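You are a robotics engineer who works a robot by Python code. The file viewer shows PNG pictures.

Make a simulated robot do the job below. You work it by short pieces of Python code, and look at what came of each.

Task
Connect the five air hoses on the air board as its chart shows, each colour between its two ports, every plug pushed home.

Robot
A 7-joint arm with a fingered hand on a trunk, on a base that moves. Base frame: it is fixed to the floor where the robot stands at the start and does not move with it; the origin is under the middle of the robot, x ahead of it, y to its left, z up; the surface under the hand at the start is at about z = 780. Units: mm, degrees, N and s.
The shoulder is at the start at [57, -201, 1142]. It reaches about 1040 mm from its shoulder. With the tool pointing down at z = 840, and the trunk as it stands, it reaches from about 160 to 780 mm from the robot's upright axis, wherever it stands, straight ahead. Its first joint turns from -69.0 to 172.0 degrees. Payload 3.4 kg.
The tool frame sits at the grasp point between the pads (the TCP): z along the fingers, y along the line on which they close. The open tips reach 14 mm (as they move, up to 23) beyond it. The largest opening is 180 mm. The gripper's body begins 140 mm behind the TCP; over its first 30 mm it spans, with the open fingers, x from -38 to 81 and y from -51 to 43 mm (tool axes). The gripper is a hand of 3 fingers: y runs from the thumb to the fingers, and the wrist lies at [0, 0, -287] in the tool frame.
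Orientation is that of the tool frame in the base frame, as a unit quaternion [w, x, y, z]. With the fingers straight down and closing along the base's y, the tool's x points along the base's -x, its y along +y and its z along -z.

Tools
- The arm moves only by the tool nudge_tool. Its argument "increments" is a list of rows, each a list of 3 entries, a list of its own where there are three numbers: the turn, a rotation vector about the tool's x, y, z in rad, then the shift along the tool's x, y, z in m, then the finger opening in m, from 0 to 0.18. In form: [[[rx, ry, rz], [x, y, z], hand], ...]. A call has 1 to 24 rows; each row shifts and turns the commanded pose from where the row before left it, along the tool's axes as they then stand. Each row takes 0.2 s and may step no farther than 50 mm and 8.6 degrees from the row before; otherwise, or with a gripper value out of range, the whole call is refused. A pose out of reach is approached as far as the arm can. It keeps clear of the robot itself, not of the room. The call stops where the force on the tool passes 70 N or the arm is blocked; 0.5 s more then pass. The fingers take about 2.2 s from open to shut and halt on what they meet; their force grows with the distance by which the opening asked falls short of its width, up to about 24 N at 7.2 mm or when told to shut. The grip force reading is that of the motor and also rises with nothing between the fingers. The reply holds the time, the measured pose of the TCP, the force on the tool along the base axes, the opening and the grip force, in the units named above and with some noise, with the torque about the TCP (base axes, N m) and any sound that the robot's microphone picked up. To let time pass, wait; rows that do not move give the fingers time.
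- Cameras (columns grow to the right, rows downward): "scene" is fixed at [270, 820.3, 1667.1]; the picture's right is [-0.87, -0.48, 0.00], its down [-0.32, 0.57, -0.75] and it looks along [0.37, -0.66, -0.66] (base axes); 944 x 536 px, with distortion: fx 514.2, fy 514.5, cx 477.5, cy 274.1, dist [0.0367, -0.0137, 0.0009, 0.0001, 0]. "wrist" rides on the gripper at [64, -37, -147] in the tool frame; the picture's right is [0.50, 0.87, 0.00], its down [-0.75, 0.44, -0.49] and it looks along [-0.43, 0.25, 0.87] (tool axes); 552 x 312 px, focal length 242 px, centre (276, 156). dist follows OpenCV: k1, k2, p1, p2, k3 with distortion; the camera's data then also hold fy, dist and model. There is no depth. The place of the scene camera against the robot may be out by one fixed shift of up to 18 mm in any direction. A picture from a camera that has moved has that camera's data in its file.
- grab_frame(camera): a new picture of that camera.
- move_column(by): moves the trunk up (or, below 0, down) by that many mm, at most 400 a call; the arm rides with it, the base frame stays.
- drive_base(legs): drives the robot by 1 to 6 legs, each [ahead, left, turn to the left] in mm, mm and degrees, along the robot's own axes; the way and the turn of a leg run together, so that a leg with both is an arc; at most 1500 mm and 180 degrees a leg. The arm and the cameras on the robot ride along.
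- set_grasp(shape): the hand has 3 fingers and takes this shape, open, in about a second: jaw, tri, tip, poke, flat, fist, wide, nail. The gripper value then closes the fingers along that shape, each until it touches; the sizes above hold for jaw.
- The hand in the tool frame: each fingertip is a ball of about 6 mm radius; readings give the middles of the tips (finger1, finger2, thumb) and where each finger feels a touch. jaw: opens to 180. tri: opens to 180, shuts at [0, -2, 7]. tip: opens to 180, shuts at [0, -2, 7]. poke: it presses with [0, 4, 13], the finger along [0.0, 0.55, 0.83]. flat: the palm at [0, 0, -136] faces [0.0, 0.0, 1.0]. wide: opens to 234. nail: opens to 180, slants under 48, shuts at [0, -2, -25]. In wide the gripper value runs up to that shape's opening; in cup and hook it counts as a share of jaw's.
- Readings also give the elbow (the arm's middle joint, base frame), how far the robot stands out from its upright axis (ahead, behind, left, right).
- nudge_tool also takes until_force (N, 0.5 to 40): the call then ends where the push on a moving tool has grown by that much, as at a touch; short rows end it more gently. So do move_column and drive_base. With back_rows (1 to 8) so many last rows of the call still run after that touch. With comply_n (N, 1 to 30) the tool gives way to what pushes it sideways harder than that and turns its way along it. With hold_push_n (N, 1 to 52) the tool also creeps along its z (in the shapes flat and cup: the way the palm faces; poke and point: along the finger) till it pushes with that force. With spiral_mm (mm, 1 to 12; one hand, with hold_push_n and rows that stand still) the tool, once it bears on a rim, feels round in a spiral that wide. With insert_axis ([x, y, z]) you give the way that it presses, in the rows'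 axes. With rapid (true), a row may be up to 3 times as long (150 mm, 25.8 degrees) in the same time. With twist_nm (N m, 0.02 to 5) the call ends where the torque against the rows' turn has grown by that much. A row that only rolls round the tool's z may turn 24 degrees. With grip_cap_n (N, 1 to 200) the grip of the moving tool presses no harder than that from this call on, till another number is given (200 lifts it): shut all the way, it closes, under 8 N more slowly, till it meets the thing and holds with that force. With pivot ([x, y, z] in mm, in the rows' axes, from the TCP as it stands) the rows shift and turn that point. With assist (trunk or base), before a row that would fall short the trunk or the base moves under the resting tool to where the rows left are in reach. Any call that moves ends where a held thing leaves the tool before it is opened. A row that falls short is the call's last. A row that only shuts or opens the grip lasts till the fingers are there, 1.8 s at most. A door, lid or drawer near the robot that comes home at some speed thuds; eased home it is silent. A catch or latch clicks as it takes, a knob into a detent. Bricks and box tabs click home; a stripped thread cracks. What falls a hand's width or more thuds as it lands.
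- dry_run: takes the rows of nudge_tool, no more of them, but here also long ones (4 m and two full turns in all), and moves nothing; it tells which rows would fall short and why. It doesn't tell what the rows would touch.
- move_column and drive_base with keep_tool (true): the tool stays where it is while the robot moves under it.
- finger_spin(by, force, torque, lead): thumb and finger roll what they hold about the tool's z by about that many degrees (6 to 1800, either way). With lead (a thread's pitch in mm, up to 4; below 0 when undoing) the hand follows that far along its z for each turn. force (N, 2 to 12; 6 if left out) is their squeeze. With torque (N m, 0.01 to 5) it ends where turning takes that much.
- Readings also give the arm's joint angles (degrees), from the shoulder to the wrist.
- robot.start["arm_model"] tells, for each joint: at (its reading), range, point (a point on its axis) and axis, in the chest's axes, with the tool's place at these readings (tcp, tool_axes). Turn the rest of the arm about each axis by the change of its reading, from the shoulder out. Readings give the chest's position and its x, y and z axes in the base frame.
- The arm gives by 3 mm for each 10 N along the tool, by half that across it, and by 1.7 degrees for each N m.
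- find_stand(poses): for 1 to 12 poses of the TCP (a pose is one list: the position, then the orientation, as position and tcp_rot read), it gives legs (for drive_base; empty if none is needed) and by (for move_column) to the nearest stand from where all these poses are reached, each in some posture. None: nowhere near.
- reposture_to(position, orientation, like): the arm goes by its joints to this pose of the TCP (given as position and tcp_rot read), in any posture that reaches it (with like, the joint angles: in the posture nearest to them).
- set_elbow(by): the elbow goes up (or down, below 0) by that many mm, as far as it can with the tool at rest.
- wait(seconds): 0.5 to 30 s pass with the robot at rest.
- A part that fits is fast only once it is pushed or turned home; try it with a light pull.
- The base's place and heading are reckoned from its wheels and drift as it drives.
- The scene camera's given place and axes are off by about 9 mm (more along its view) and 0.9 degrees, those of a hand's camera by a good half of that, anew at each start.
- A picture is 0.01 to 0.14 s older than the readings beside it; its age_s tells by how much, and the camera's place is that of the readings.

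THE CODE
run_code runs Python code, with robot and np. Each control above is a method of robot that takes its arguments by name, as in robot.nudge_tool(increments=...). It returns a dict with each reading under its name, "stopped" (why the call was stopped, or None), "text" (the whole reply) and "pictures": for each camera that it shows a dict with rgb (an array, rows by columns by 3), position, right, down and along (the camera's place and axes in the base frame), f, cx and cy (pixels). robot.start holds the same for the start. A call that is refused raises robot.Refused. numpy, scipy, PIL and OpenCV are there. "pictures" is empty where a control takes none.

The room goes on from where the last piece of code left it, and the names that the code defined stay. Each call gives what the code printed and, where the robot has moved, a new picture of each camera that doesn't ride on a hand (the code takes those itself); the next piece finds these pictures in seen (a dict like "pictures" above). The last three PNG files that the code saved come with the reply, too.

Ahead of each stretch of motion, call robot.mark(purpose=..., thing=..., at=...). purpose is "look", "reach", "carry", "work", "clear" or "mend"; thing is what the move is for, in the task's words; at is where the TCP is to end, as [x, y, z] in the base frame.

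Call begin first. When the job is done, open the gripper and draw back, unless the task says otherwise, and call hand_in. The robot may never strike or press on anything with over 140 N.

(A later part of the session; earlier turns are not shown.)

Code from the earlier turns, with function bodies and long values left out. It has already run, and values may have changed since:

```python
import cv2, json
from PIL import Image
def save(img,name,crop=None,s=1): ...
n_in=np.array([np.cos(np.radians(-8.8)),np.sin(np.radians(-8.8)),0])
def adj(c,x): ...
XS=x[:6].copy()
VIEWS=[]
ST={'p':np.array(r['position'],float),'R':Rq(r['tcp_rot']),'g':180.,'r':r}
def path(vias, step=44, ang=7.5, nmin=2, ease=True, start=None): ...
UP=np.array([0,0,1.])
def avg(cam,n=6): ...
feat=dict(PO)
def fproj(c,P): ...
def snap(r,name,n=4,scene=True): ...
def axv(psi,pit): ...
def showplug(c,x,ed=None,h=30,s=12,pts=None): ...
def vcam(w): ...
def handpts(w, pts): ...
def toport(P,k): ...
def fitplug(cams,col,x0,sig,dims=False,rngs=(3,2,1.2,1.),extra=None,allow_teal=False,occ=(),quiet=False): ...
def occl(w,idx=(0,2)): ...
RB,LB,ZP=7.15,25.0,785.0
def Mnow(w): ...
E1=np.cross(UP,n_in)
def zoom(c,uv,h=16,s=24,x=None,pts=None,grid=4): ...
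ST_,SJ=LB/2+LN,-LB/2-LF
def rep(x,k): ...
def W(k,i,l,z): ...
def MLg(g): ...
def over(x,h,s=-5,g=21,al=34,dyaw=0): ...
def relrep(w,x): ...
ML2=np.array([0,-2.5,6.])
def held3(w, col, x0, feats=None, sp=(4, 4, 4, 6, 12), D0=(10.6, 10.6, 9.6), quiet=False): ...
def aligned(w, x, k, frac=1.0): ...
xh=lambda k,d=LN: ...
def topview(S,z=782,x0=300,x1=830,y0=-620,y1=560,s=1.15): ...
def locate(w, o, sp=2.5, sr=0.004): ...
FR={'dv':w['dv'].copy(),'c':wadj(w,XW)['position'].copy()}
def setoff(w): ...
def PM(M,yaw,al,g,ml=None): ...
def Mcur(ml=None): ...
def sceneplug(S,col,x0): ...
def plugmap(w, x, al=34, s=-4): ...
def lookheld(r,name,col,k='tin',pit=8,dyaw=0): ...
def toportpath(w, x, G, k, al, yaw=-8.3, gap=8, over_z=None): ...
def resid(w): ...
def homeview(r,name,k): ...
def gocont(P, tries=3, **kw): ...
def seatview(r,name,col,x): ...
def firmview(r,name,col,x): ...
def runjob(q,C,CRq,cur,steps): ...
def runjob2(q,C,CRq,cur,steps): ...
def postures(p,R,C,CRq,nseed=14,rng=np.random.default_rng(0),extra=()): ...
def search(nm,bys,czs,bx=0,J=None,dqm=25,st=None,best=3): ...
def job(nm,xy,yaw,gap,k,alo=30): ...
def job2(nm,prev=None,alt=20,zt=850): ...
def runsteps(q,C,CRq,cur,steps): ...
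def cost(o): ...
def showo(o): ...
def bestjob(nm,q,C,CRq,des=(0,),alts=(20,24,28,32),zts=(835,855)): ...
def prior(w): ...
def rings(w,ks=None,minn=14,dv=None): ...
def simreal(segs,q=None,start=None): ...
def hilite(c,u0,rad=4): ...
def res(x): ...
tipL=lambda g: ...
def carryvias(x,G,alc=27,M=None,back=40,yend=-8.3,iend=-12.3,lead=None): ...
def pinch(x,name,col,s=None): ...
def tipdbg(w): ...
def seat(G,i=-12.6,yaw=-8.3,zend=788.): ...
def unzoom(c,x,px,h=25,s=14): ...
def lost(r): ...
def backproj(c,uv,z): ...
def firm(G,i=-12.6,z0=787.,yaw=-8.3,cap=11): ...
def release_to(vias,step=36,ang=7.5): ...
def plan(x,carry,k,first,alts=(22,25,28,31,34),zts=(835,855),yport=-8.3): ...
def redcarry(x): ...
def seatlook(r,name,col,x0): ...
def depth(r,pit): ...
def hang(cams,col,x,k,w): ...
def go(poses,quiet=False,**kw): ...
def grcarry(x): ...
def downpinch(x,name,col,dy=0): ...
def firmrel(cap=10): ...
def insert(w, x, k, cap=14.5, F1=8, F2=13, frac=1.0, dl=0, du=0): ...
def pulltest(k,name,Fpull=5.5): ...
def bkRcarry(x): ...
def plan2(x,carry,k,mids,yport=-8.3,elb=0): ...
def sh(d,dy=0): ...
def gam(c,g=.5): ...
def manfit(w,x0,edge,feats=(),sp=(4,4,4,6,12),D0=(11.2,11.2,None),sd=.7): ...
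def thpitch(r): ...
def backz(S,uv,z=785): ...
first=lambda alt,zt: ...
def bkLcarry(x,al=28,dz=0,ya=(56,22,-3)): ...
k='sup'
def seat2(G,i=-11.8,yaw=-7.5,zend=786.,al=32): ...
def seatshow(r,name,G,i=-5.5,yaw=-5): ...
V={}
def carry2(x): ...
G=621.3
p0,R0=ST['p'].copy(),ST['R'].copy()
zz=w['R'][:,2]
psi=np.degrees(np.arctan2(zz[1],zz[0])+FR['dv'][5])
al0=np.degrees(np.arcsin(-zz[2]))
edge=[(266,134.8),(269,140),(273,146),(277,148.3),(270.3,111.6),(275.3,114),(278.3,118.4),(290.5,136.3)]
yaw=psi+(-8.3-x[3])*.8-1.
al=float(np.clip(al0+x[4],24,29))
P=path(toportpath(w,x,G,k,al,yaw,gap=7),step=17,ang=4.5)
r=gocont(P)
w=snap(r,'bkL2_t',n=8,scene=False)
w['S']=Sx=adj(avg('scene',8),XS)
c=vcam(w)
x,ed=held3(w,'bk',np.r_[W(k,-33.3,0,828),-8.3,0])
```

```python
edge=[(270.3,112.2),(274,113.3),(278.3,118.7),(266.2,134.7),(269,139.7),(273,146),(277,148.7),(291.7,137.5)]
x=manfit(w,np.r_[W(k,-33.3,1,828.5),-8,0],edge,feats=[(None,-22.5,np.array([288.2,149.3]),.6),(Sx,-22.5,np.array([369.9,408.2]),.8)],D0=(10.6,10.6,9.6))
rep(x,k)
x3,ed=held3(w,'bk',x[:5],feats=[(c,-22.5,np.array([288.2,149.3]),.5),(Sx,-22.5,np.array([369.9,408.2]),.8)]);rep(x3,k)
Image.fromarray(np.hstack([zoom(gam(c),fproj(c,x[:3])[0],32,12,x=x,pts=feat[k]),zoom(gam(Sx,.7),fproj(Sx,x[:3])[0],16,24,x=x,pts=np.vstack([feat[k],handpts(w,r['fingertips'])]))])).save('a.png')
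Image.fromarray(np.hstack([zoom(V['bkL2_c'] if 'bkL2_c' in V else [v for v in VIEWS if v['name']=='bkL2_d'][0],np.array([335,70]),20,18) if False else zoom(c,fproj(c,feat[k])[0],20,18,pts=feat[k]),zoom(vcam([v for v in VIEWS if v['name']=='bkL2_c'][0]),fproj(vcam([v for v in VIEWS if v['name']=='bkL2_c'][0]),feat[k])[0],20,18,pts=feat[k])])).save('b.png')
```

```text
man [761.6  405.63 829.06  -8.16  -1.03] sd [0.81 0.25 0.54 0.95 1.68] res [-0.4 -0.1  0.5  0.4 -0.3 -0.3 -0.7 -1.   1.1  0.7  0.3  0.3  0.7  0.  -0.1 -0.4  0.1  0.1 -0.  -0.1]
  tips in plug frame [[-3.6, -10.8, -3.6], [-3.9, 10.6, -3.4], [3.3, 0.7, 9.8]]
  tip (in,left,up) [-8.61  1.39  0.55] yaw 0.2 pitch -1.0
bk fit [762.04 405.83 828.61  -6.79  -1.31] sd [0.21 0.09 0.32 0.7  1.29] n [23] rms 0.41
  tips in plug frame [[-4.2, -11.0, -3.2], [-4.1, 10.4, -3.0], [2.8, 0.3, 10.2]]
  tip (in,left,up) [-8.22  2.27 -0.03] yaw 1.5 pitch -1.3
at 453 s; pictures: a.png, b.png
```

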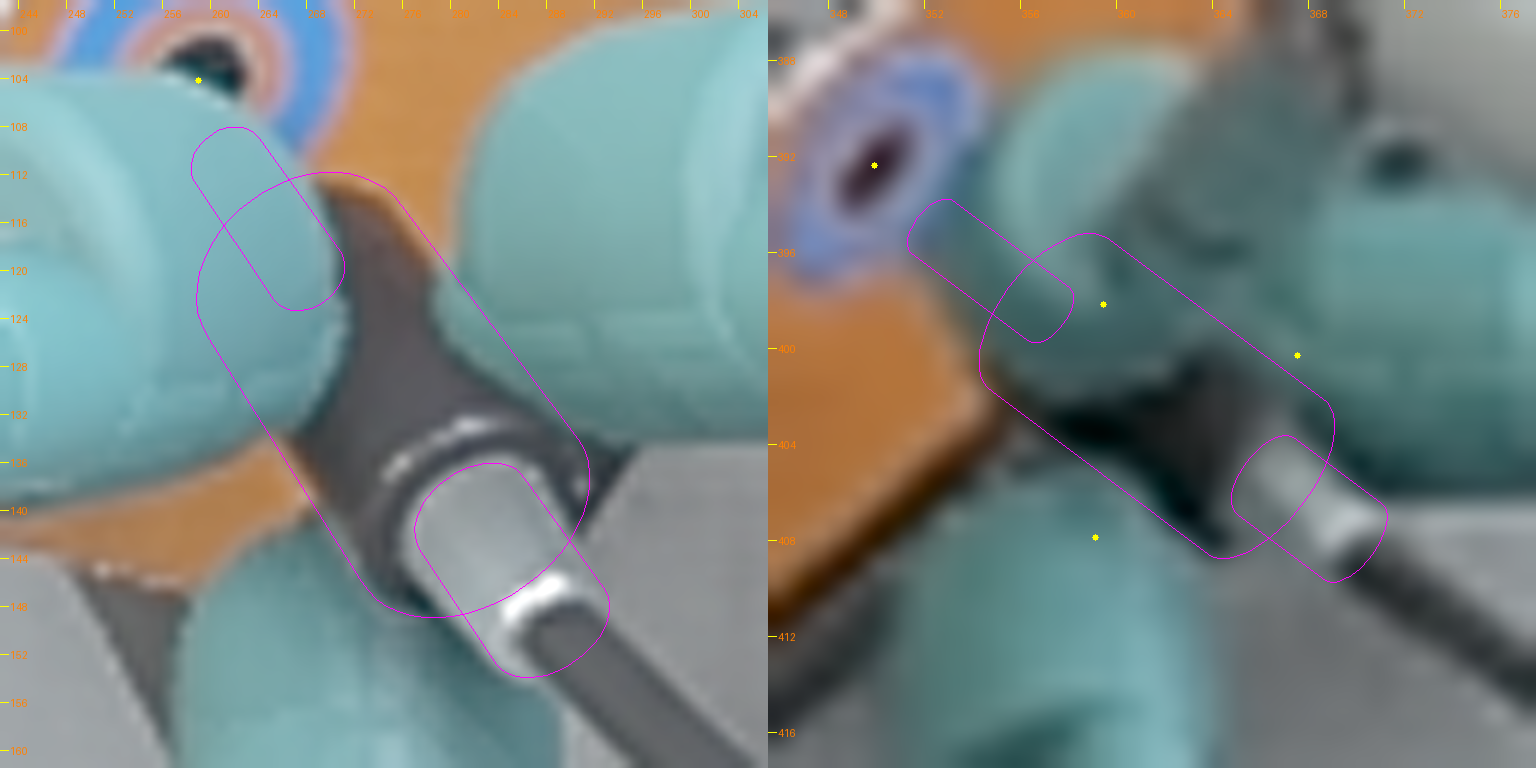

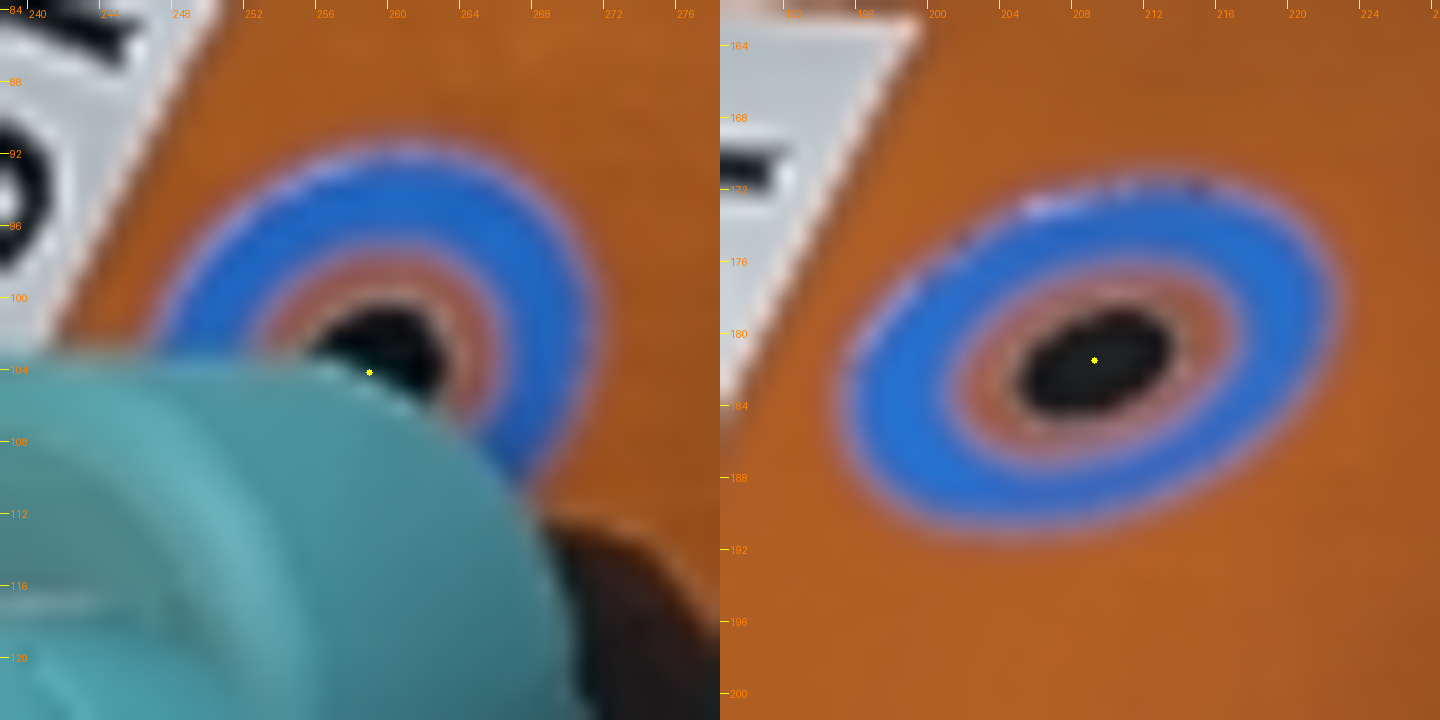

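```python
def nearport(p): return min(feat,key=lambda kk:np.linalg.norm(feat[kk]-p) if kk in('sup','A','P','B','rin','rout','rear','front','tin','tout') else 1e9)
for v in VIEWS:
    nm=v['name']
    if any(t in nm for t in ('_i','_t','pull','bkR_h','bkR_p')) and 'r' in v and v['r'].get('touch'):
        try:
            T=handpts(v,v['r']['fingertips']);kk=nearport(T[2]);tc=v['r']['touch']
            if np.linalg.norm(T[2]-feat[kk])>50: continue
            zz=v['R'][:,2]
            print('%-9s'%nm,kk,'a%.0f'%np.degrees(np.arcsin(-zz[2])),'f',(toport(T[0],kk)/2+toport(T[1],kk)/2).round(1),'th',toport(T[2],kk).round(1),'tt',None if tc[2] is None else toport(handpts(v,tc[2])[0],kk).round(1),'F',np.round(v['r']['contact_force'],0),v['r'].get('heard'),v['r']['fingertips'][2])
        except Exception as e: print(nm,e)
print(toport(xh('sup')[:3],'sup'))
```

```text
yl_pull   rear a14 f [-14.2   0.1  -9.6] th [-7.1 -0.1 10.3] tt [-8.3 -0.3  6.7] F [ 4.  1. -0.] None [-0.1, -15.3, 7.4]
yl_pull2  rear a14 f [-13.9  -0.   -8.5] th [-8.  -0.8 11.1] tt [-8.5 -0.4  7.6] F [ 3.  0. -1.] None [0.6, -15.8, 6.5]
yr_t      tout a22 f [-34.9   1.2  -3. ] th [-29.7   1.5  10.2] tt [-29.9   2.1   7.3] F [ 0. -0. -0.] None [0.2, -10.3, 5.8]
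yr_i      tout a25 f [-19.5  -0.6  -4.3] th [-14.8   0.2   8.3] tt [-13.1  -0.6   5.7] F [-13.   2.   5.] None [-0.9, -8.4, 4.6]
yr_i2     tout a26 f [-13.7  -0.8  -4.3] th [-10.4  -1.    8.4] tt [-8.3 -0.9  6.1] F [-16.   4.   6.] snap [-0.1, -6.5, 3.5]
yr_pull   tout a25 f [-16.   -0.3  -3.3] th [-12.9   0.2   9.6] tt [-11.1  -0.4   5.8] F [ 7. -0.  2.] None [-1.0, -8.4, 3.4]
bl_t      P a26 f [-35.7   2.1  -6.6] th [-30.   -0.2   7.6] tt [-29.4   0.6   4.2] F [-0. -0. -0.] None [0.3, -11.8, 4.3]
bl_t3     P a28 f [-38.    1.4  -4.7] th [-32.1   1.4   9.9] tt [-32.6   1.4   6.4] F [ 1.  0. -0.] None [0.0, -10.3, 4.7]
bl_i3     P a31 f [-13.8   1.3  -3.6] th [-8.3  1.4  9.3] tt [-6.1  1.1  5.7] F [-6. -0.  4.] snap [-0.2, -8.1, 3.6]
bl_pull   P a30 f [-15.3   0.6  -3.7] th [-10.    1.8  10.1] tt [-8.4  1.6  6.5] F [10. -1.  1.] None [-0.9, -9.5, 3.8]
rl_t      A a28 f [-37.8   1.8  -2.7] th [-31.3   1.1   9.6] tt [-30.3   1.5   5.3] F [0. 0. 0.] None [-0.1, -10.2, 5.6]
rl_i      A a28 f [-6.2 -0.6  4. ] th [-6.5 -0.4 10.7] tt [-2.   1.3  7.1] F [-14.   2.   6.] None [0.2, -5.8, 4.7]
rl_i2     A a28 f [-6.2 -0.6  4. ] th [-6.5 -0.4 10.7] tt [-2.   1.3  7.1] F [-14.   2.   6.] None [0.2, -5.8, 4.7]
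rl_i3     A a28 f [-15.   -0.2  -1.3] th [-6.5 -1.9 20.9] tt [ 0.5  0.5 17.5] F [-11.   2.  -4.] None [0.1, -13.9, 4.7]
rl_i5     A a16 f [-27.2  -2.   -9.2] th [-24.1  -1.7   7.1] tt [-22.8  -2.3   3. ] F [-1.  0.  1.] None [-0.3, -11.2, 5.7]
rl_i6     A a22 f [-16.3  -0.4  -5.6] th [-12.   -0.3   9.7] tt [-11.6   0.    6.6] F [-17.   1.   3.] snap [0.1, -9.0, 4.7]
rl_i7     A a22 f [-14.6   0.   -5.6] th [-11.2   1.7  10.4] tt [-10.5   0.5   6.4] F [-22.   1.   6.] None [-1.6, -8.7, 3.7]
rl_pull   A a22 f [-16.6   0.2  -5.2] th [-13.7  -0.9  10.1] tt [-11.1   0.2   5.9] F [ 6. -1.  1.] None [0.4, -9.1, 4.2]
gl_t      B a24 f [-36.8  -2.   -5.1] th [-30.9  -1.7  10.8] tt [-30.2  -2.1   6.1] F [ 0.  0. -0.] None [-0.5, -11.7, 4.6]
gl_i      B a24 f [-13.2   0.7  -5.5] th [-9.  -0.3 10.6] tt [-9.  -0.5  6.3] F [-7. -1.  4.] snap [0.2, -10.2, 3.7]
gl_pull   B a24 f [-13.9   0.5  -4.7] th [-8.7 -0.3  8.5] tt [-9.  -0.2  6. ] F [ 3. -2.  2.] None [0.2, -10.0, 5.6]
gl_pull2  B a24 f [-14.    0.3  -4.2] th [-8.8 -0.6  9. ] tt [-9.3 -0.7  6.6] F [ 2. -1.  3.] None [0.2, -10.0, 5.6]
bkR_p     rin a26 f [-40.3  -1.   -3.9] th [-33.3  -0.8  10.8] tt [-33.6  -1.6   6.4] F [ 1.  0. -1.] None [-0.4, -10.7, 6.0]
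bkR_h     rin a26 f [-15.4   0.2  -4. ] th [-11.    0.6   7.7] tt [-10.1  -0.1   5.6] F [-8.  2.  4.] snap [-0.3, -6.3, 4.3]
bkR_t     rin a25 f [-16.6   0.6  -3.3] th [-11.3  -0.4   9.5] tt [-11.9   0.4   5.7] F [ 6. -1. -0.] None [0.8, -8.5, 5.0]
bkL2_t    sup a28 f [-38.7   1.2  -2.4] th [-31.4   2.   10.7] tt [-32.9   1.8   6.6] F [ 0. -0. -1.] None [-0.1, -11.9, 6.1]
[-12.5  -0.    0. ]
at 453 s; pictures: none, as the robot has not moved
```

```python
x=(x+x3)/2;rep(x,k)
f,t0=aligned(w,x,k,.6)
tip=x[:3]+axv(x[3],x[4])*ST_;o0=handpts(w,[[0,0,0],[1,0,0],[0,1,0],[0,0,1]]);tl=(o0[1:]-o0[0])@(tip-o0[0]);xprev=x.copy();wprev=w
robot.mark(purpose='work',thing='push the plug home in port sup',at=list(map(float,f(14)[0])))
r=go([f(-6.5,t0[1]/3,-.2,.6),f(-4.5,-.1,-.6),f(-3,0,-.7),f(-2.5,0,-.7)],until_force=3)
w=snap(r,'bkL2_t2',n=10,scene=False);w['S']=Sx=adj(avg('scene',8),XS);locate(w,rings(w));c=vcam(w)
print('carried tip',toport(handpts(w,tl)[0],k),'fingers',[toport(p,k).round(1) for p in handpts(w,r['fingertips'])])
x=np.r_[handpts(w,tl)[0]-axv(-8,-.4)*ST_,-8,-.4,RB,LB]
Image.fromarray(np.hstack([zoom(gam(c),fproj(c,x[:3])[0],32,12,x=x,pts=feat[k]),zoom(gam(Sx,.7),fproj(Sx,x[:3])[0],16,24,x=x,pts=feat[k])])).save('a.png')
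```

```text
tip (in,left,up) [-8.41  1.83  0.26] yaw 0.8 pitch -1.2
t 453.5 stop stopped in row 3: the held thing left the tool; the commanded pose is now the measured one p [753.3, 418.3, 833.0] F [1.2, 0.1, -0.9] T [-0.02, 0.02, 0.04] w 0.0 gf 0.5 q [28.9, 17.6, -53.8, 85.6, -26.4, -60.5, -106.4] el [226.1, 220.9, 943.5]
    {'fingertips': [[6.0, 2.7, 7.8], [-5.1, 3.8, 8.5], [-0.6, -6.9, 6.8]], "joints allow a turn about the tool's z of": [330.0, -130.0], 'stopped in row 3': 'the held thing left the tool; the commanded pose is now the measured one'}
    miss [-5.6  0.7  1.1]
  view [  0.71 -10.05  -0.68] [ 0.02  0.1  -1.18] {'sup': 56} res 0.0
carried tip [-6.37  1.62 -0.19] fingers [array([-34.7,  -4.2,  -3.5]), array([-34.5,   6.9,  -4.8]), array([-31.1,   2.4,   5.5])]
at 454 s; pictures: scene, a.png
```

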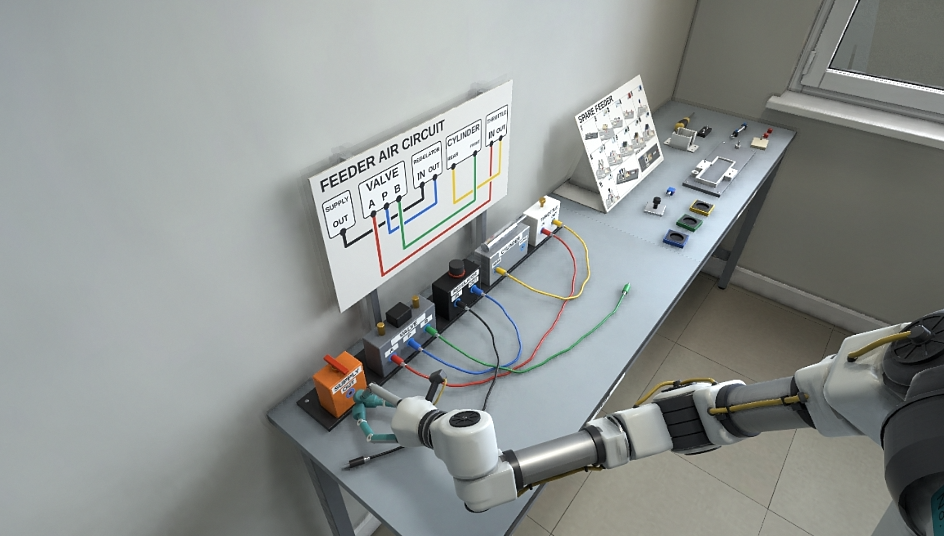

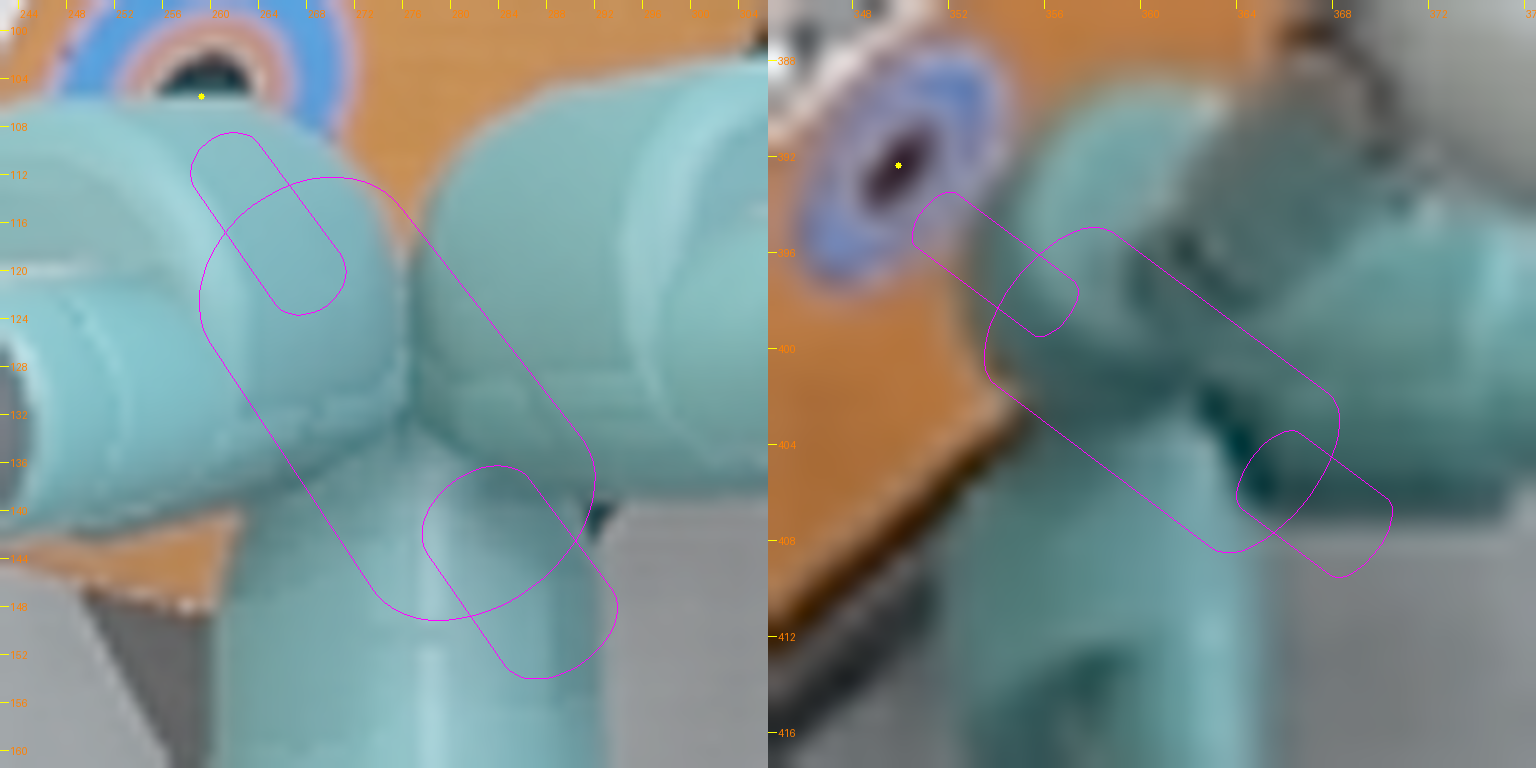

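```python
for v in VIEWS:
    nm=v['name']
    if 'r' in v and v['r'].get('touch') and v['r']['touch'][2] is not None and any(t in nm for t in ('_s','_f','_t','bkR_p','bkL_p')):
        q=v['r'];T=np.array(q['fingertips']);zz=v['R'][:,2];tc=q['touch']
        print('%-9s'%nm,'t%.1f'%q['clock'],'a%.0f'%np.degrees(np.arcsin(-zz[2])),'w',q['grip_width'],'gf',q['grasp_force'],'Fz',q['contact_force'][2],T.tolist(),'n',[None if t is None else (np.array(t)-T[i]).round(1).tolist() for i,t in enumerate(tc)])
```

```text
yr_s      t226.6 a33 w 18.8 gf 2.7 Fz 4.5 [[11.2, 5.5, 6.0], [-10.8, 5.9, 6.3], [0.6, -15.3, 5.8]] n [None, [5.3, -1.1, -2.7], [-0.1, 4.3, 3.3]]
yr_f      t228.1 a27 w 15.5 gf 9.4 Fz -0.2 [[10.2, 3.9, 6.5], [-10.1, 3.8, 5.4], [0.2, -10.5, 5.5]] n [[-4.4, -0.5, -1.7], [3.6, -0.3, -0.5], [-0.7, 2.2, 1.0]]
yr_t      t229.9 a22 w 15.4 gf 10.0 Fz -0.5 [[10.2, 3.9, 6.5], [-10.1, 3.8, 5.4], [0.2, -10.3, 5.8]] n [[-3.5, -0.7, -0.3], [4.8, -0.3, -0.8], [-0.6, 2.7, 0.9]]
bl_s      t259.1 a33 w 19.0 gf 2.5 Fz 6.0 [[11.1, 2.5, 5.6], [-12.3, 6.2, 6.5], [0.3, -16.5, 6.6]] n [[-1.0, -0.5, 5.7], [3.4, -2.6, 1.6], [-1.9, 4.9, 2.6]]
bl_f      t261.8 a27 w 9.9 gf 0.1 Fz 0.2 [[6.7, 1.7, 6.3], [-7.1, 4.1, 5.9], [0.9, -9.6, 6.1]] n [None, None, [-7.9, -2.8, -5.3]]
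bl_s2     t280.6 a31 w 17.4 gf 2.9 Fz 2.7 [[12.0, 5.3, 6.1], [-12.1, 4.3, 5.7], [-0.1, -13.4, 6.2]] n [[-4.8, -0.3, 0.5], [5.1, -0.4, 0.6], [-1.2, 3.6, 4.1]]
bl_f2     t283.3 a27 w 18.7 gf 14.1 Fz -0.1 [[10.1, 3.0, 5.1], [-9.9, 4.7, 6.3], [0.3, -11.8, 4.3]] n [[-3.7, -0.8, -1.1], [2.8, -0.9, -1.8], [0.2, 2.6, 2.5]]
bl_t      t285.6 a26 w 18.6 gf 13.8 Fz -0.4 [[9.0, 3.1, 4.2], [-11.2, 4.0, 6.4], [0.3, -11.8, 4.3]] n [[-3.3, -1.1, -0.5], [3.3, -2.6, -1.0], [-0.9, 2.8, 2.0]]
bl_s3     t307.5 a31 w 18.7 gf 2.4 Fz 2.6 [[11.9, 6.7, 7.5], [-11.0, 5.1, 5.6], [0.4, -15.4, 6.4]] n [[-6.1, -3.0, -0.9], [3.7, -1.4, -0.7], [0.2, 4.3, 3.3]]
bl_f3     t309.1 a27 w 18.0 gf 10.4 Fz -0.1 [[9.7, 5.7, 6.2], [-10.3, 4.1, 6.1], [0.0, -10.3, 4.7]] n [[-3.1, -2.5, -1.0], [3.9, -0.8, -1.9], [-0.2, 3.1, 1.7]]
bl_t3     t311.1 a28 w 17.5 gf 11.0 Fz -0.5 [[9.7, 5.7, 6.2], [-10.2, 5.0, 6.5], [0.0, -10.3, 4.7]] n [[-2.8, -1.7, -1.0], [3.9, -0.3, -1.5], [0.0, 3.3, 1.2]]
rl_s      t330.1 a31 w 14.8 gf 2.6 Fz 4.1 [[12.4, 5.1, 6.7], [-11.7, 4.8, 6.8], [0.4, -11.0, 6.1]] n [[-5.3, 0.0, -0.5], [5.0, 0.3, 0.4], [-0.8, 3.6, 2.8]]
rl_s2     t331.7 a34 w 15.9 gf 2.6 Fz 5.6 [[12.4, 5.0, 6.1], [-11.2, 5.1, 7.6], [0.0, -12.6, 7.0]] n [[-5.3, -1.4, -0.5], [4.2, -2.2, -1.1], [-1.1, 3.6, 2.2]]
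rl_s3     t332.8 a33 w 15.4 gf 2.5 Fz -0.4 [[11.3, 6.7, 7.0], [-12.1, 5.5, 7.3], [0.5, -12.2, 5.4]] n [[-4.3, -1.6, -2.0], [5.0, -0.8, 0.0], [-1.5, 5.8, 3.1]]
rl_f      t335.0 a29 w 16.3 gf 8.0 Fz 0.5 [[11.4, 3.4, 6.3], [-11.0, 4.1, 5.1], [-0.2, -11.2, 6.4]] n [[-3.9, 0.5, -0.9], [3.9, -0.6, 1.7], [-1.7, 4.8, 1.8]]
rl_t      t337.0 a28 w 16.0 gf 7.5 Fz 0.1 [[11.4, 3.4, 6.3], [-11.0, 4.1, 5.1], [-0.1, -10.2, 5.6]] n [[-3.9, -0.2, -1.2], [3.8, -0.7, 1.3], [-0.6, 3.4, 2.9]]
gl_s      t372.6 a31 w 19.0 gf 2.5 Fz 1.6 [[12.5, 5.1, 6.5], [-13.0, 4.6, 5.7], [0.5, -13.9, 6.8]] n [[-6.4, 0.0, -0.9], [4.6, 0.2, 0.3], [-0.5, 3.3, 3.6]]
gl_s2     t374.3 a31 w 17.0 gf 2.2 Fz 4.0 [[9.8, 4.6, 5.6], [-12.4, 4.9, 6.6], [0.3, -15.4, 7.0]] n [[-0.2, -2.0, 5.3], [5.5, -2.1, -2.5], [-0.2, 4.4, 2.1]]
gl_f      t376.0 a27 w 16.7 gf 9.9 Fz 0.0 [[8.5, 2.9, 6.0], [-11.1, 4.3, 5.5], [0.1, -12.2, 4.8]] n [[-2.5, -0.6, -0.8], [4.2, -1.9, 0.4], [-0.4, 2.4, 2.3]]
gl_t      t377.9 a24 w 16.7 gf 10.1 Fz -0.1 [[8.7, 4.9, 6.2], [-9.4, 5.5, 5.2], [-0.5, -11.7, 4.6]] n [[-4.0, -2.5, -1.9], [2.1, -2.3, 0.4], [0.4, 4.0, 2.6]]
bkR_s     t400.2 a31 w 15.8 gf 2.4 Fz 5.7 [[12.1, 3.3, 7.3], [-11.9, 4.1, 6.2], [-0.2, -11.7, 6.3]] n [[-4.7, -0.5, -1.5], [4.6, 0.0, -0.3], [0.5, 3.8, 3.3]]
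bkR_s2    t401.0 a31 w 16.1 gf 3.1 Fz 5.9 [[11.1, 2.7, 6.7], [-12.2, 5.2, 5.6], [-0.2, -11.7, 6.3]] n [[-3.2, 0.9, 3.8], [4.8, -3.1, 0.6], [0.3, 2.4, 3.1]]
bkR_s3    t401.8 a31 w 16.1 gf 2.6 Fz 6.1 [[13.0, 3.4, 6.9], [-10.8, 3.8, 6.0], [0.1, -13.3, 6.3]] n [[-5.0, -1.9, 0.8], [3.7, -0.3, -0.9], [0.0, 4.0, 2.4]]
bkR_s4    t402.5 a31 w 16.5 gf 3.1 Fz 7.3 [[11.0, 2.8, 6.7], [-10.8, 3.8, 6.0], [-0.1, -13.7, 7.1]] n [[-2.7, -0.7, 2.5], [5.6, -0.5, -1.4], [0.4, 3.2, 2.2]]
bkR_f     t404.7 a27 w 15.2 gf 10.2 Fz 0.2 [[9.7, 4.0, 5.9], [-10.2, 5.8, 6.2], [-0.4, -10.7, 6.0]] n [[-3.9, -0.9, 0.2], [2.6, -1.7, 0.0], [0.4, 3.0, 0.8]]
bkR_p     t406.4 a26 w 15.2 gf 9.9 Fz -0.7 [[9.9, 5.4, 6.0], [-10.2, 5.8, 6.2], [-0.4, -10.7, 6.0]] n [[-3.8, -1.7, 0.5], [3.7, -1.0, 0.1], [0.8, 4.1, 1.6]]
bkR_t     t412.5 a25 w 15.1 gf 14.1 Fz -0.3 [[9.9, 4.6, 5.9], [-10.3, 6.0, 5.6], [0.8, -8.5, 5.0]] n [[-3.4, -0.3, 0.2], [3.0, -0.7, -0.2], [-0.8, 3.7, 1.1]]
bkL_s     t433.9 a31 w 16.9 gf 2.6 Fz 3.7 [[12.0, 4.9, 7.0], [-11.6, 5.2, 7.3], [-0.3, -14.2, 7.6]] n [[-2.3, -2.3, 2.4], [4.3, -2.8, 0.0], [0.8, 4.0, 1.0]]
bkL_f     t435.4 a28 w 15.1 gf 9.5 Fz 0.1 [[10.4, 4.1, 6.1], [-10.4, 3.8, 5.7], [0.8, -12.1, 6.1]] n [[-3.9, -1.1, -1.0], [4.9, -0.1, 0.0], [-0.5, 4.5, 0.7]]
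bkL_p     t437.3 a25 w 16.5 gf 10.1 Fz -0.5 [[10.4, 4.1, 6.1], [-10.4, 3.8, 5.7], [0.0, -11.0, 5.6]] n [[-3.1, -1.5, -1.3], [4.4, -0.7, 0.2], [-0.4, 3.5, 0.8]]
bkL2_s    t448.0 a31 w 13.6 gf 2.3 Fz 6.1 [[11.9, 4.2, 7.1], [-10.9, 4.2, 6.5], [-0.1, -13.3, 7.5]] n [[-4.8, -0.9, -1.4], [4.0, -0.6, -0.1], [-1.0, 2.9, 2.8]]
bkL2_s2   t449.0 a31 w 15.1 gf 2.5 Fz 6.0 [[10.8, 4.4, 7.4], [-11.0, 5.1, 6.2], [0.3, -13.9, 7.1]] n [[-4.2, -0.9, -1.3], [4.6, -2.2, 0.4], [-0.5, 2.9, 2.4]]
bkL2_f    t450.5 a28 w 15.3 gf 9.7 Fz -0.7 [[9.3, 4.0, 6.0], [-10.0, 3.9, 6.4], [-0.1, -11.9, 6.1]] n [[-3.0, -2.6, -0.1], [3.3, -2.2, -0.2], [-0.5, 2.9, 3.1]]
bkL2_t    t452.6 a28 w 16.0 gf 10.1 Fz -1.3 [[11.4, 3.1, 6.0], [-10.0, 3.1, 5.5], [-0.1, -11.9, 6.1]] n [[-4.3, -1.7, 0.1], [3.0, -1.0, 0.2], [0.2, 4.3, 0.6]]
at 454 s; pictures: none, as the robot has not moved
```

```python
Sx=adj(avg('scene',8),XS)
p=backz(Sx,np.array([358.,462]));print(p,toport(np.r_[p,785],'tin'))
xs=sceneplug(Sx,'bk',[*p,45]);xs=sceneplug(Sx,'bk',[*xs[:2],xs[3]])
Image.fromarray(topview(Sx,x0=400,x1=860,y0=0,y1=560,s=2)).save('a.png')
```

```text
[709.96 487.43] [-97.81 757.77 -42.99]
bk fit [712.98 489.33 785.    48.07  -0.02] sd [0.94 1.02 0.1  3.36 0.5 ] n [40] rms 0.33
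bk fit [713.01 489.37 785.    49.63  -0.02] sd [0.92 1.02 0.1  3.02 0.5 ] n [40] rms 0.28
at 454 s; pictures: c.png, a.png
```

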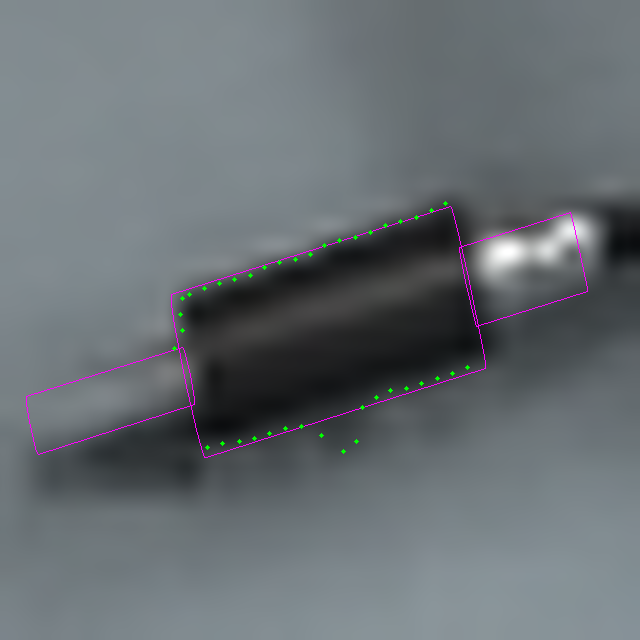

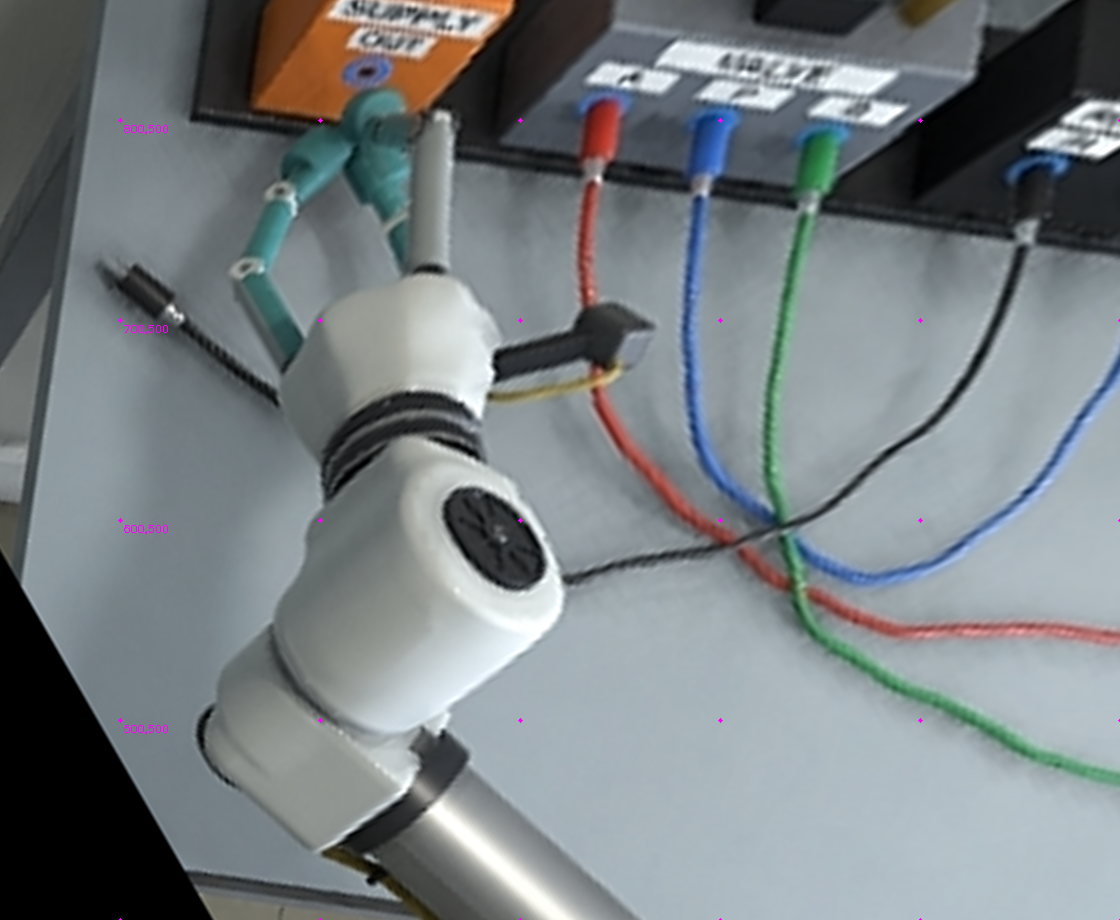

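```python
w=snap(ST['r'],'bkL_fell2',n=4,scene=False);locate(w,rings(w));setoff(w)
x=xs.copy();x[2]=785.2;x[4]=0;M=Mcur();s=-6.8
P=path([PM(M-n_in*20+E1*16-UP*2,4,29,14),over(x,17,s)],step=24,ang=6.5)
def carry3(x): return [PM(np.r_[(x[:3]+axv(x[3],0)*s)[:2]+[2,-2],794],x[3]-2,32,11),PM(W('tin',-80,725,800),30,30,11),PM(W('tin',-62,680,803),9,29,11),PM(W('tin',-48,642,804),-3,30,11),PM(W('tin',-34,G+2,804),-7,30,11),PM(W('tin',-15,G,802),-7.5,31,11)]
P2=path([over(x,-1,s)],start=P[-1]);P3=path(carry3(x),start=P2[-1],step=20,ang=5)
o=simreal([('go',P),('pick',P2),('carry',P3)]);showo(o);print(len(P),len(P3))
if max(a['e'] for a in o)<1 and max(a['dq'] for a in o)<14:
    robot.mark(purpose='mend',thing='pick up the fallen left plug of the black hose',at=list(map(float,over(x,-1,s)[0])))
    r=go(P)
    w=snap(r,'bkL3',n=5,scene=False);locate(w,rings(w));setoff(w);c=vcam(w)
    x2,ed=fitplug([c],'bk',np.r_[x[:2],ZP,x[3],0],[3,3,.2,3,.7],occ=occl(w),allow_teal=True,rngs=(2.5,2,1.2,1))
    Image.fromarray(np.hstack([showplug(gam(c),x2,ed[0],32,12),cv2.resize(plugmap(w,x2,s=s),(768,768))])).save('a.png')
```

```text
view [  0.71 -10.05  -0.68] [ 0.02  0.1  -1.18] {'sup': 56} res 0.0
   go       59   42  -94   92   36  -12 -149 |  296   76 1104 sv 0.19 e 0 z 943..1104 dq 9
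   pick     58   41  -93   90   35  -10 -149 |  295   82 1093 sv 0.19 e 0 z 1094..1099 dq 1
   carry    24   18  -41   85  -20  -52 -119 |  202  210  932 sv 0.20 e 0 z 925..1082 dq 10
11 15
t 456.3 stop None p [704.4, 493.2, 815.0] F [0.0, -0.8, 0.4] T [0.0, 0.01, 0.02] w 20.9 gf 0.1 q [59.8, 42.3, -94.0, 92.8, 35.9, -12.5, -148.9] el [298.0, 78.4, 1102.7]
    {'fingertips': [[14.4, 8.8, 6.9], [-13.5, 8.5, 7.0], [0.0, -15.8, 6.9]], "joints allow a turn about the tool's z of": [360.0, -120.0]}
    miss [ 1.  -0.9 -0.3]
  no ports in view
bk fit [712.49 488.15 785.01  51.49  -0.  ] sd [0.32 0.42 0.2  1.46 0.7 ] n [23] rms 0.93
at 456 s; pictures: scene, a.png
```

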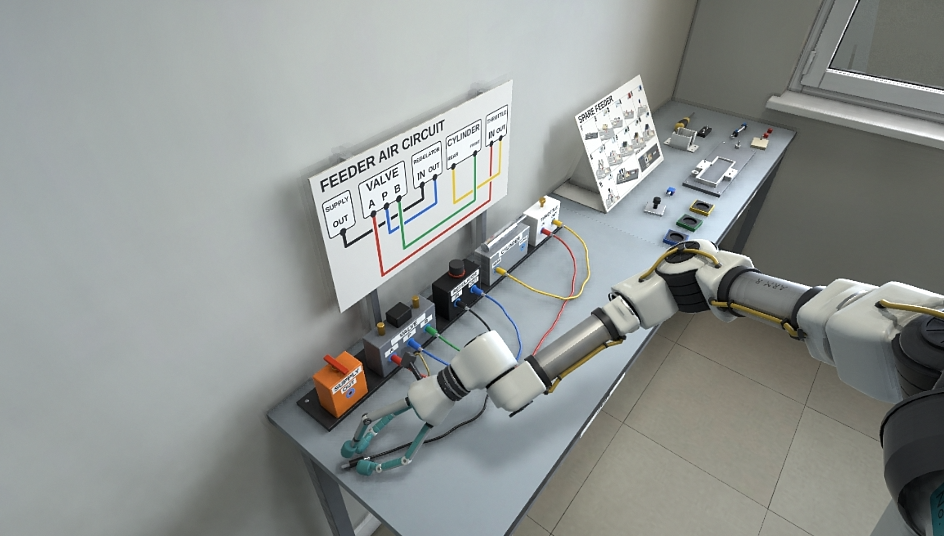

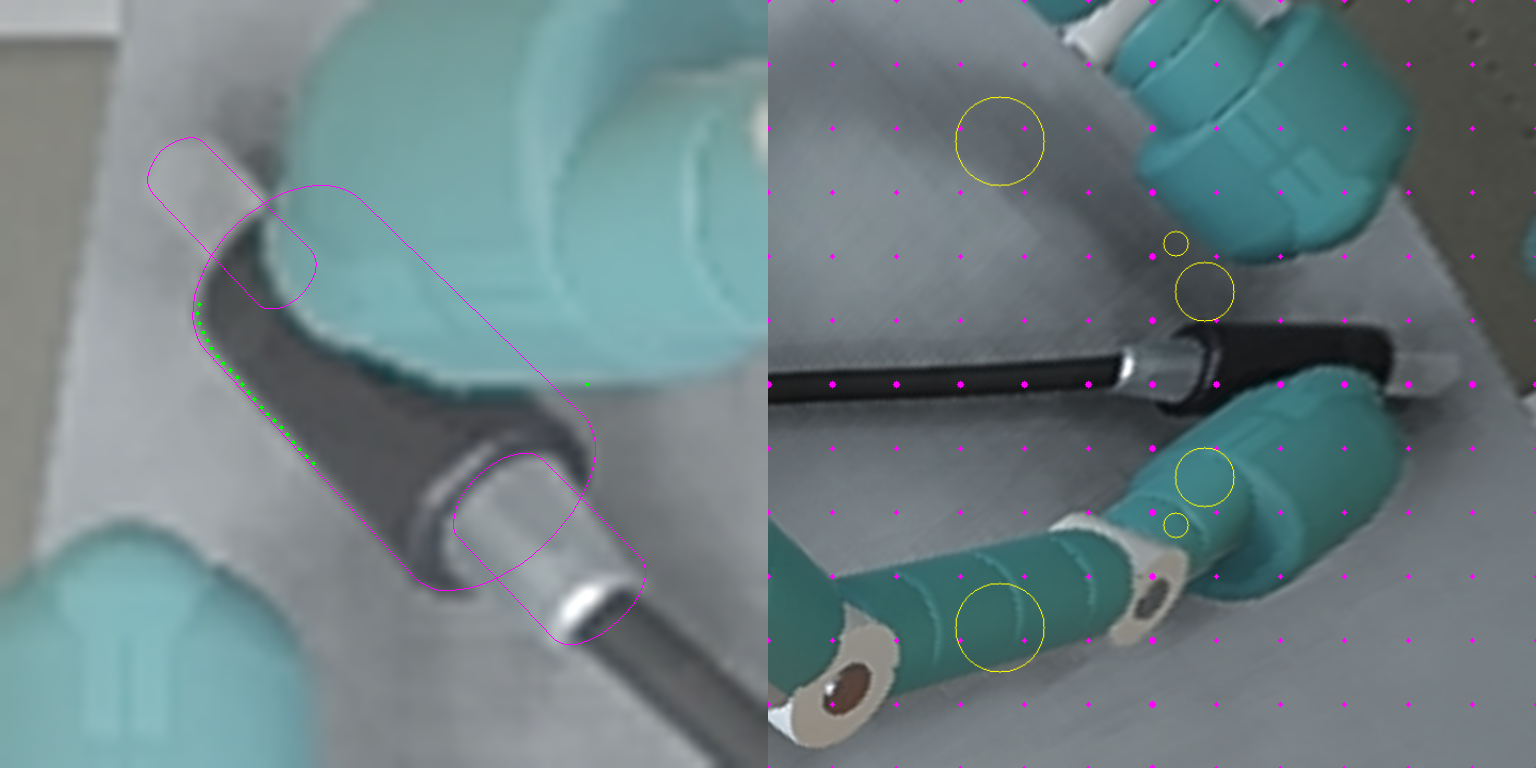

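```python
x=x2.copy();x[2]=785.2;x[4]=0;x[3]=50.7;x[:2]+=[-.2,.1]
r=go([over(x,11.5,s,21),over(x,6,s,21),over(x,2.2,s,21),over(x,.6,s,21)])
w=snap(r,'bkL3_d',n=6,scene=False);locate(w,rings(w));setoff(w);c=vcam(w)
x2,ed=fitplug([c],'bk',np.r_[x[:2],ZP,x[3],0],[2,2,.2,2,.7],occ=occl(w),allow_teal=True,rngs=(2,1.2,1))
relrep(w,x2);a=axv(x[3],0);print(np.array([a,np.cross(UP,a),UP])@(handpts(w,MLg(21))[0]-x2[:3]))
Image.fromarray(np.hstack([zoom(gam(c),fproj(c,x[:3])[0],32,12,x=x),zoom(gam(c),fproj(c,x[:3])[0],32,12,x=x2)])).save('a.png')
```

```text
t 457.5 stop None p [704.8, 493.8, 800.0] F [-0.7, 0.3, 0.3] T [0.01, 0.0, 0.02] w 20.9 gf 0.1 q [61.0, 41.4, -97.1, 90.1, 37.6, -9.4, -150.5] el [304.4, 82.2, 1102.8]
    {'fingertips': [[14.4, 8.8, 6.9], [-13.5, 8.5, 7.0], [0.0, -15.8, 6.9]], "joints allow a turn about the tool's z of": [360.0, -120.0]}
    miss [0.3 0.7 1.4]
  no ports in view
bk fit [715.15 487.15 784.99  49.75  -0.05] sd [0.62 0.74 0.2  0.88 0.69] n [14] rms 0.36
  tips in plug frame [[-7.4, -14.4, 1.3], [-7.7, 13.5, 1.5], [6.2, 0.3, 21.7]]
[-7.07  0.09  1.47]
at 458 s; pictures: scene, a.png
```

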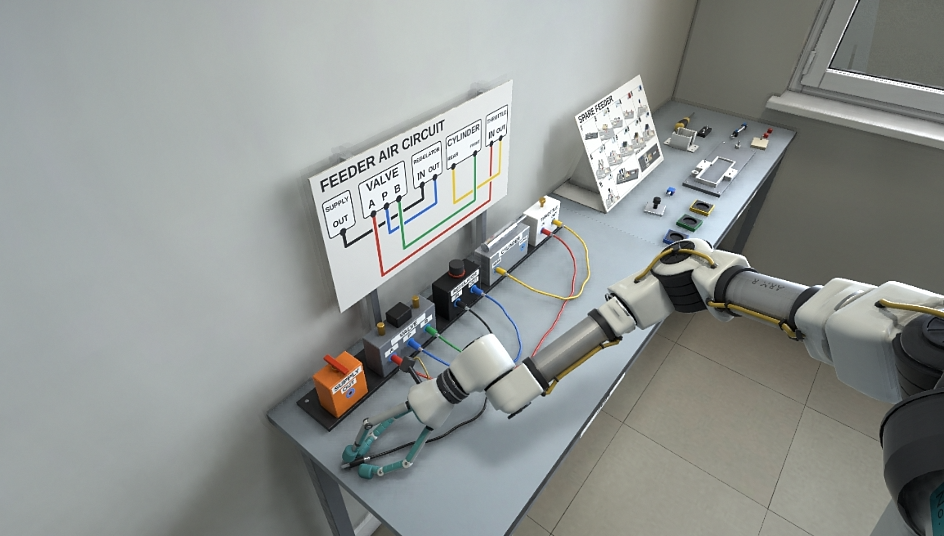

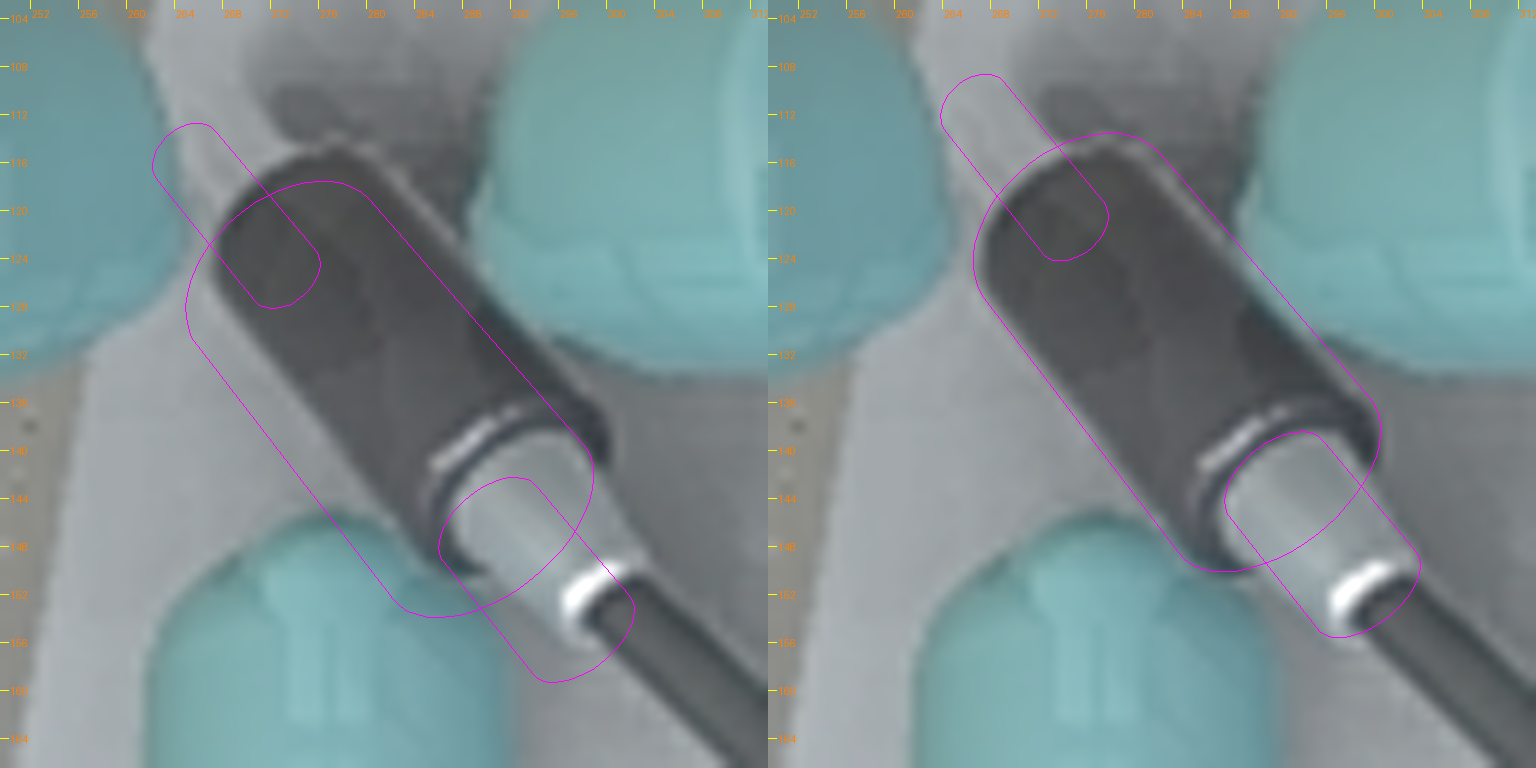

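```python
x=x2.copy();x[2]=785.2;x[4]=0;x[3]=50.4;s=-7.
r=go([over(x,.1,s,21),over(x,-.8,s,18),over(x,-1.2,s,14.5),over(x,-1.5,s,11)],grip_cap_n=2.5)
w=snap(r,'bkL3_p',n=5,scene=False);locate(w,rings(w));c=vcam(w);relrep(w,x)
Image.fromarray(zoom(gam(c),fproj(c,x[:3])[0],32,12,x=x)).save('a.png')
okp=r['grasp_force']>1.7 and r.get('touch') and r['touch'][0] is not None and r['touch'][1] is not None and r['grip_width']>12.5 and r['contact_force'][2]<3.2
print(okp)
```

```text
t 459.2 stop None p [705.2, 490.8, 793.6] F [-0.4, 1.0, 1.9] T [-0.02, 0.01, 0.02] w 17.5 gf 2.4 q [59.7, 41.3, -96.1, 89.6, 36.7, -9.5, -150.2] el [304.4, 83.4, 1098.9]
    {'fingertips': [[12.4, 5.5, 6.2], [-12.7, 5.0, 6.6], [-0.1, -12.2, 5.7]], 'touch': [[7.8, 5.5, 6.0], [-8.2, 5.4, 7.3], None], "joints allow a turn about the tool's z of": [360.0, -110.0]}
    miss [ 1.5 -1.2 -0.1]
  no ports in view
  tips in plug frame [[-7.8, -11.4, -1.9], [-7.3, 13.7, -1.7], [1.7, 1.1, 13.1]]
True
at 463 s; pictures: scene, a.png
```

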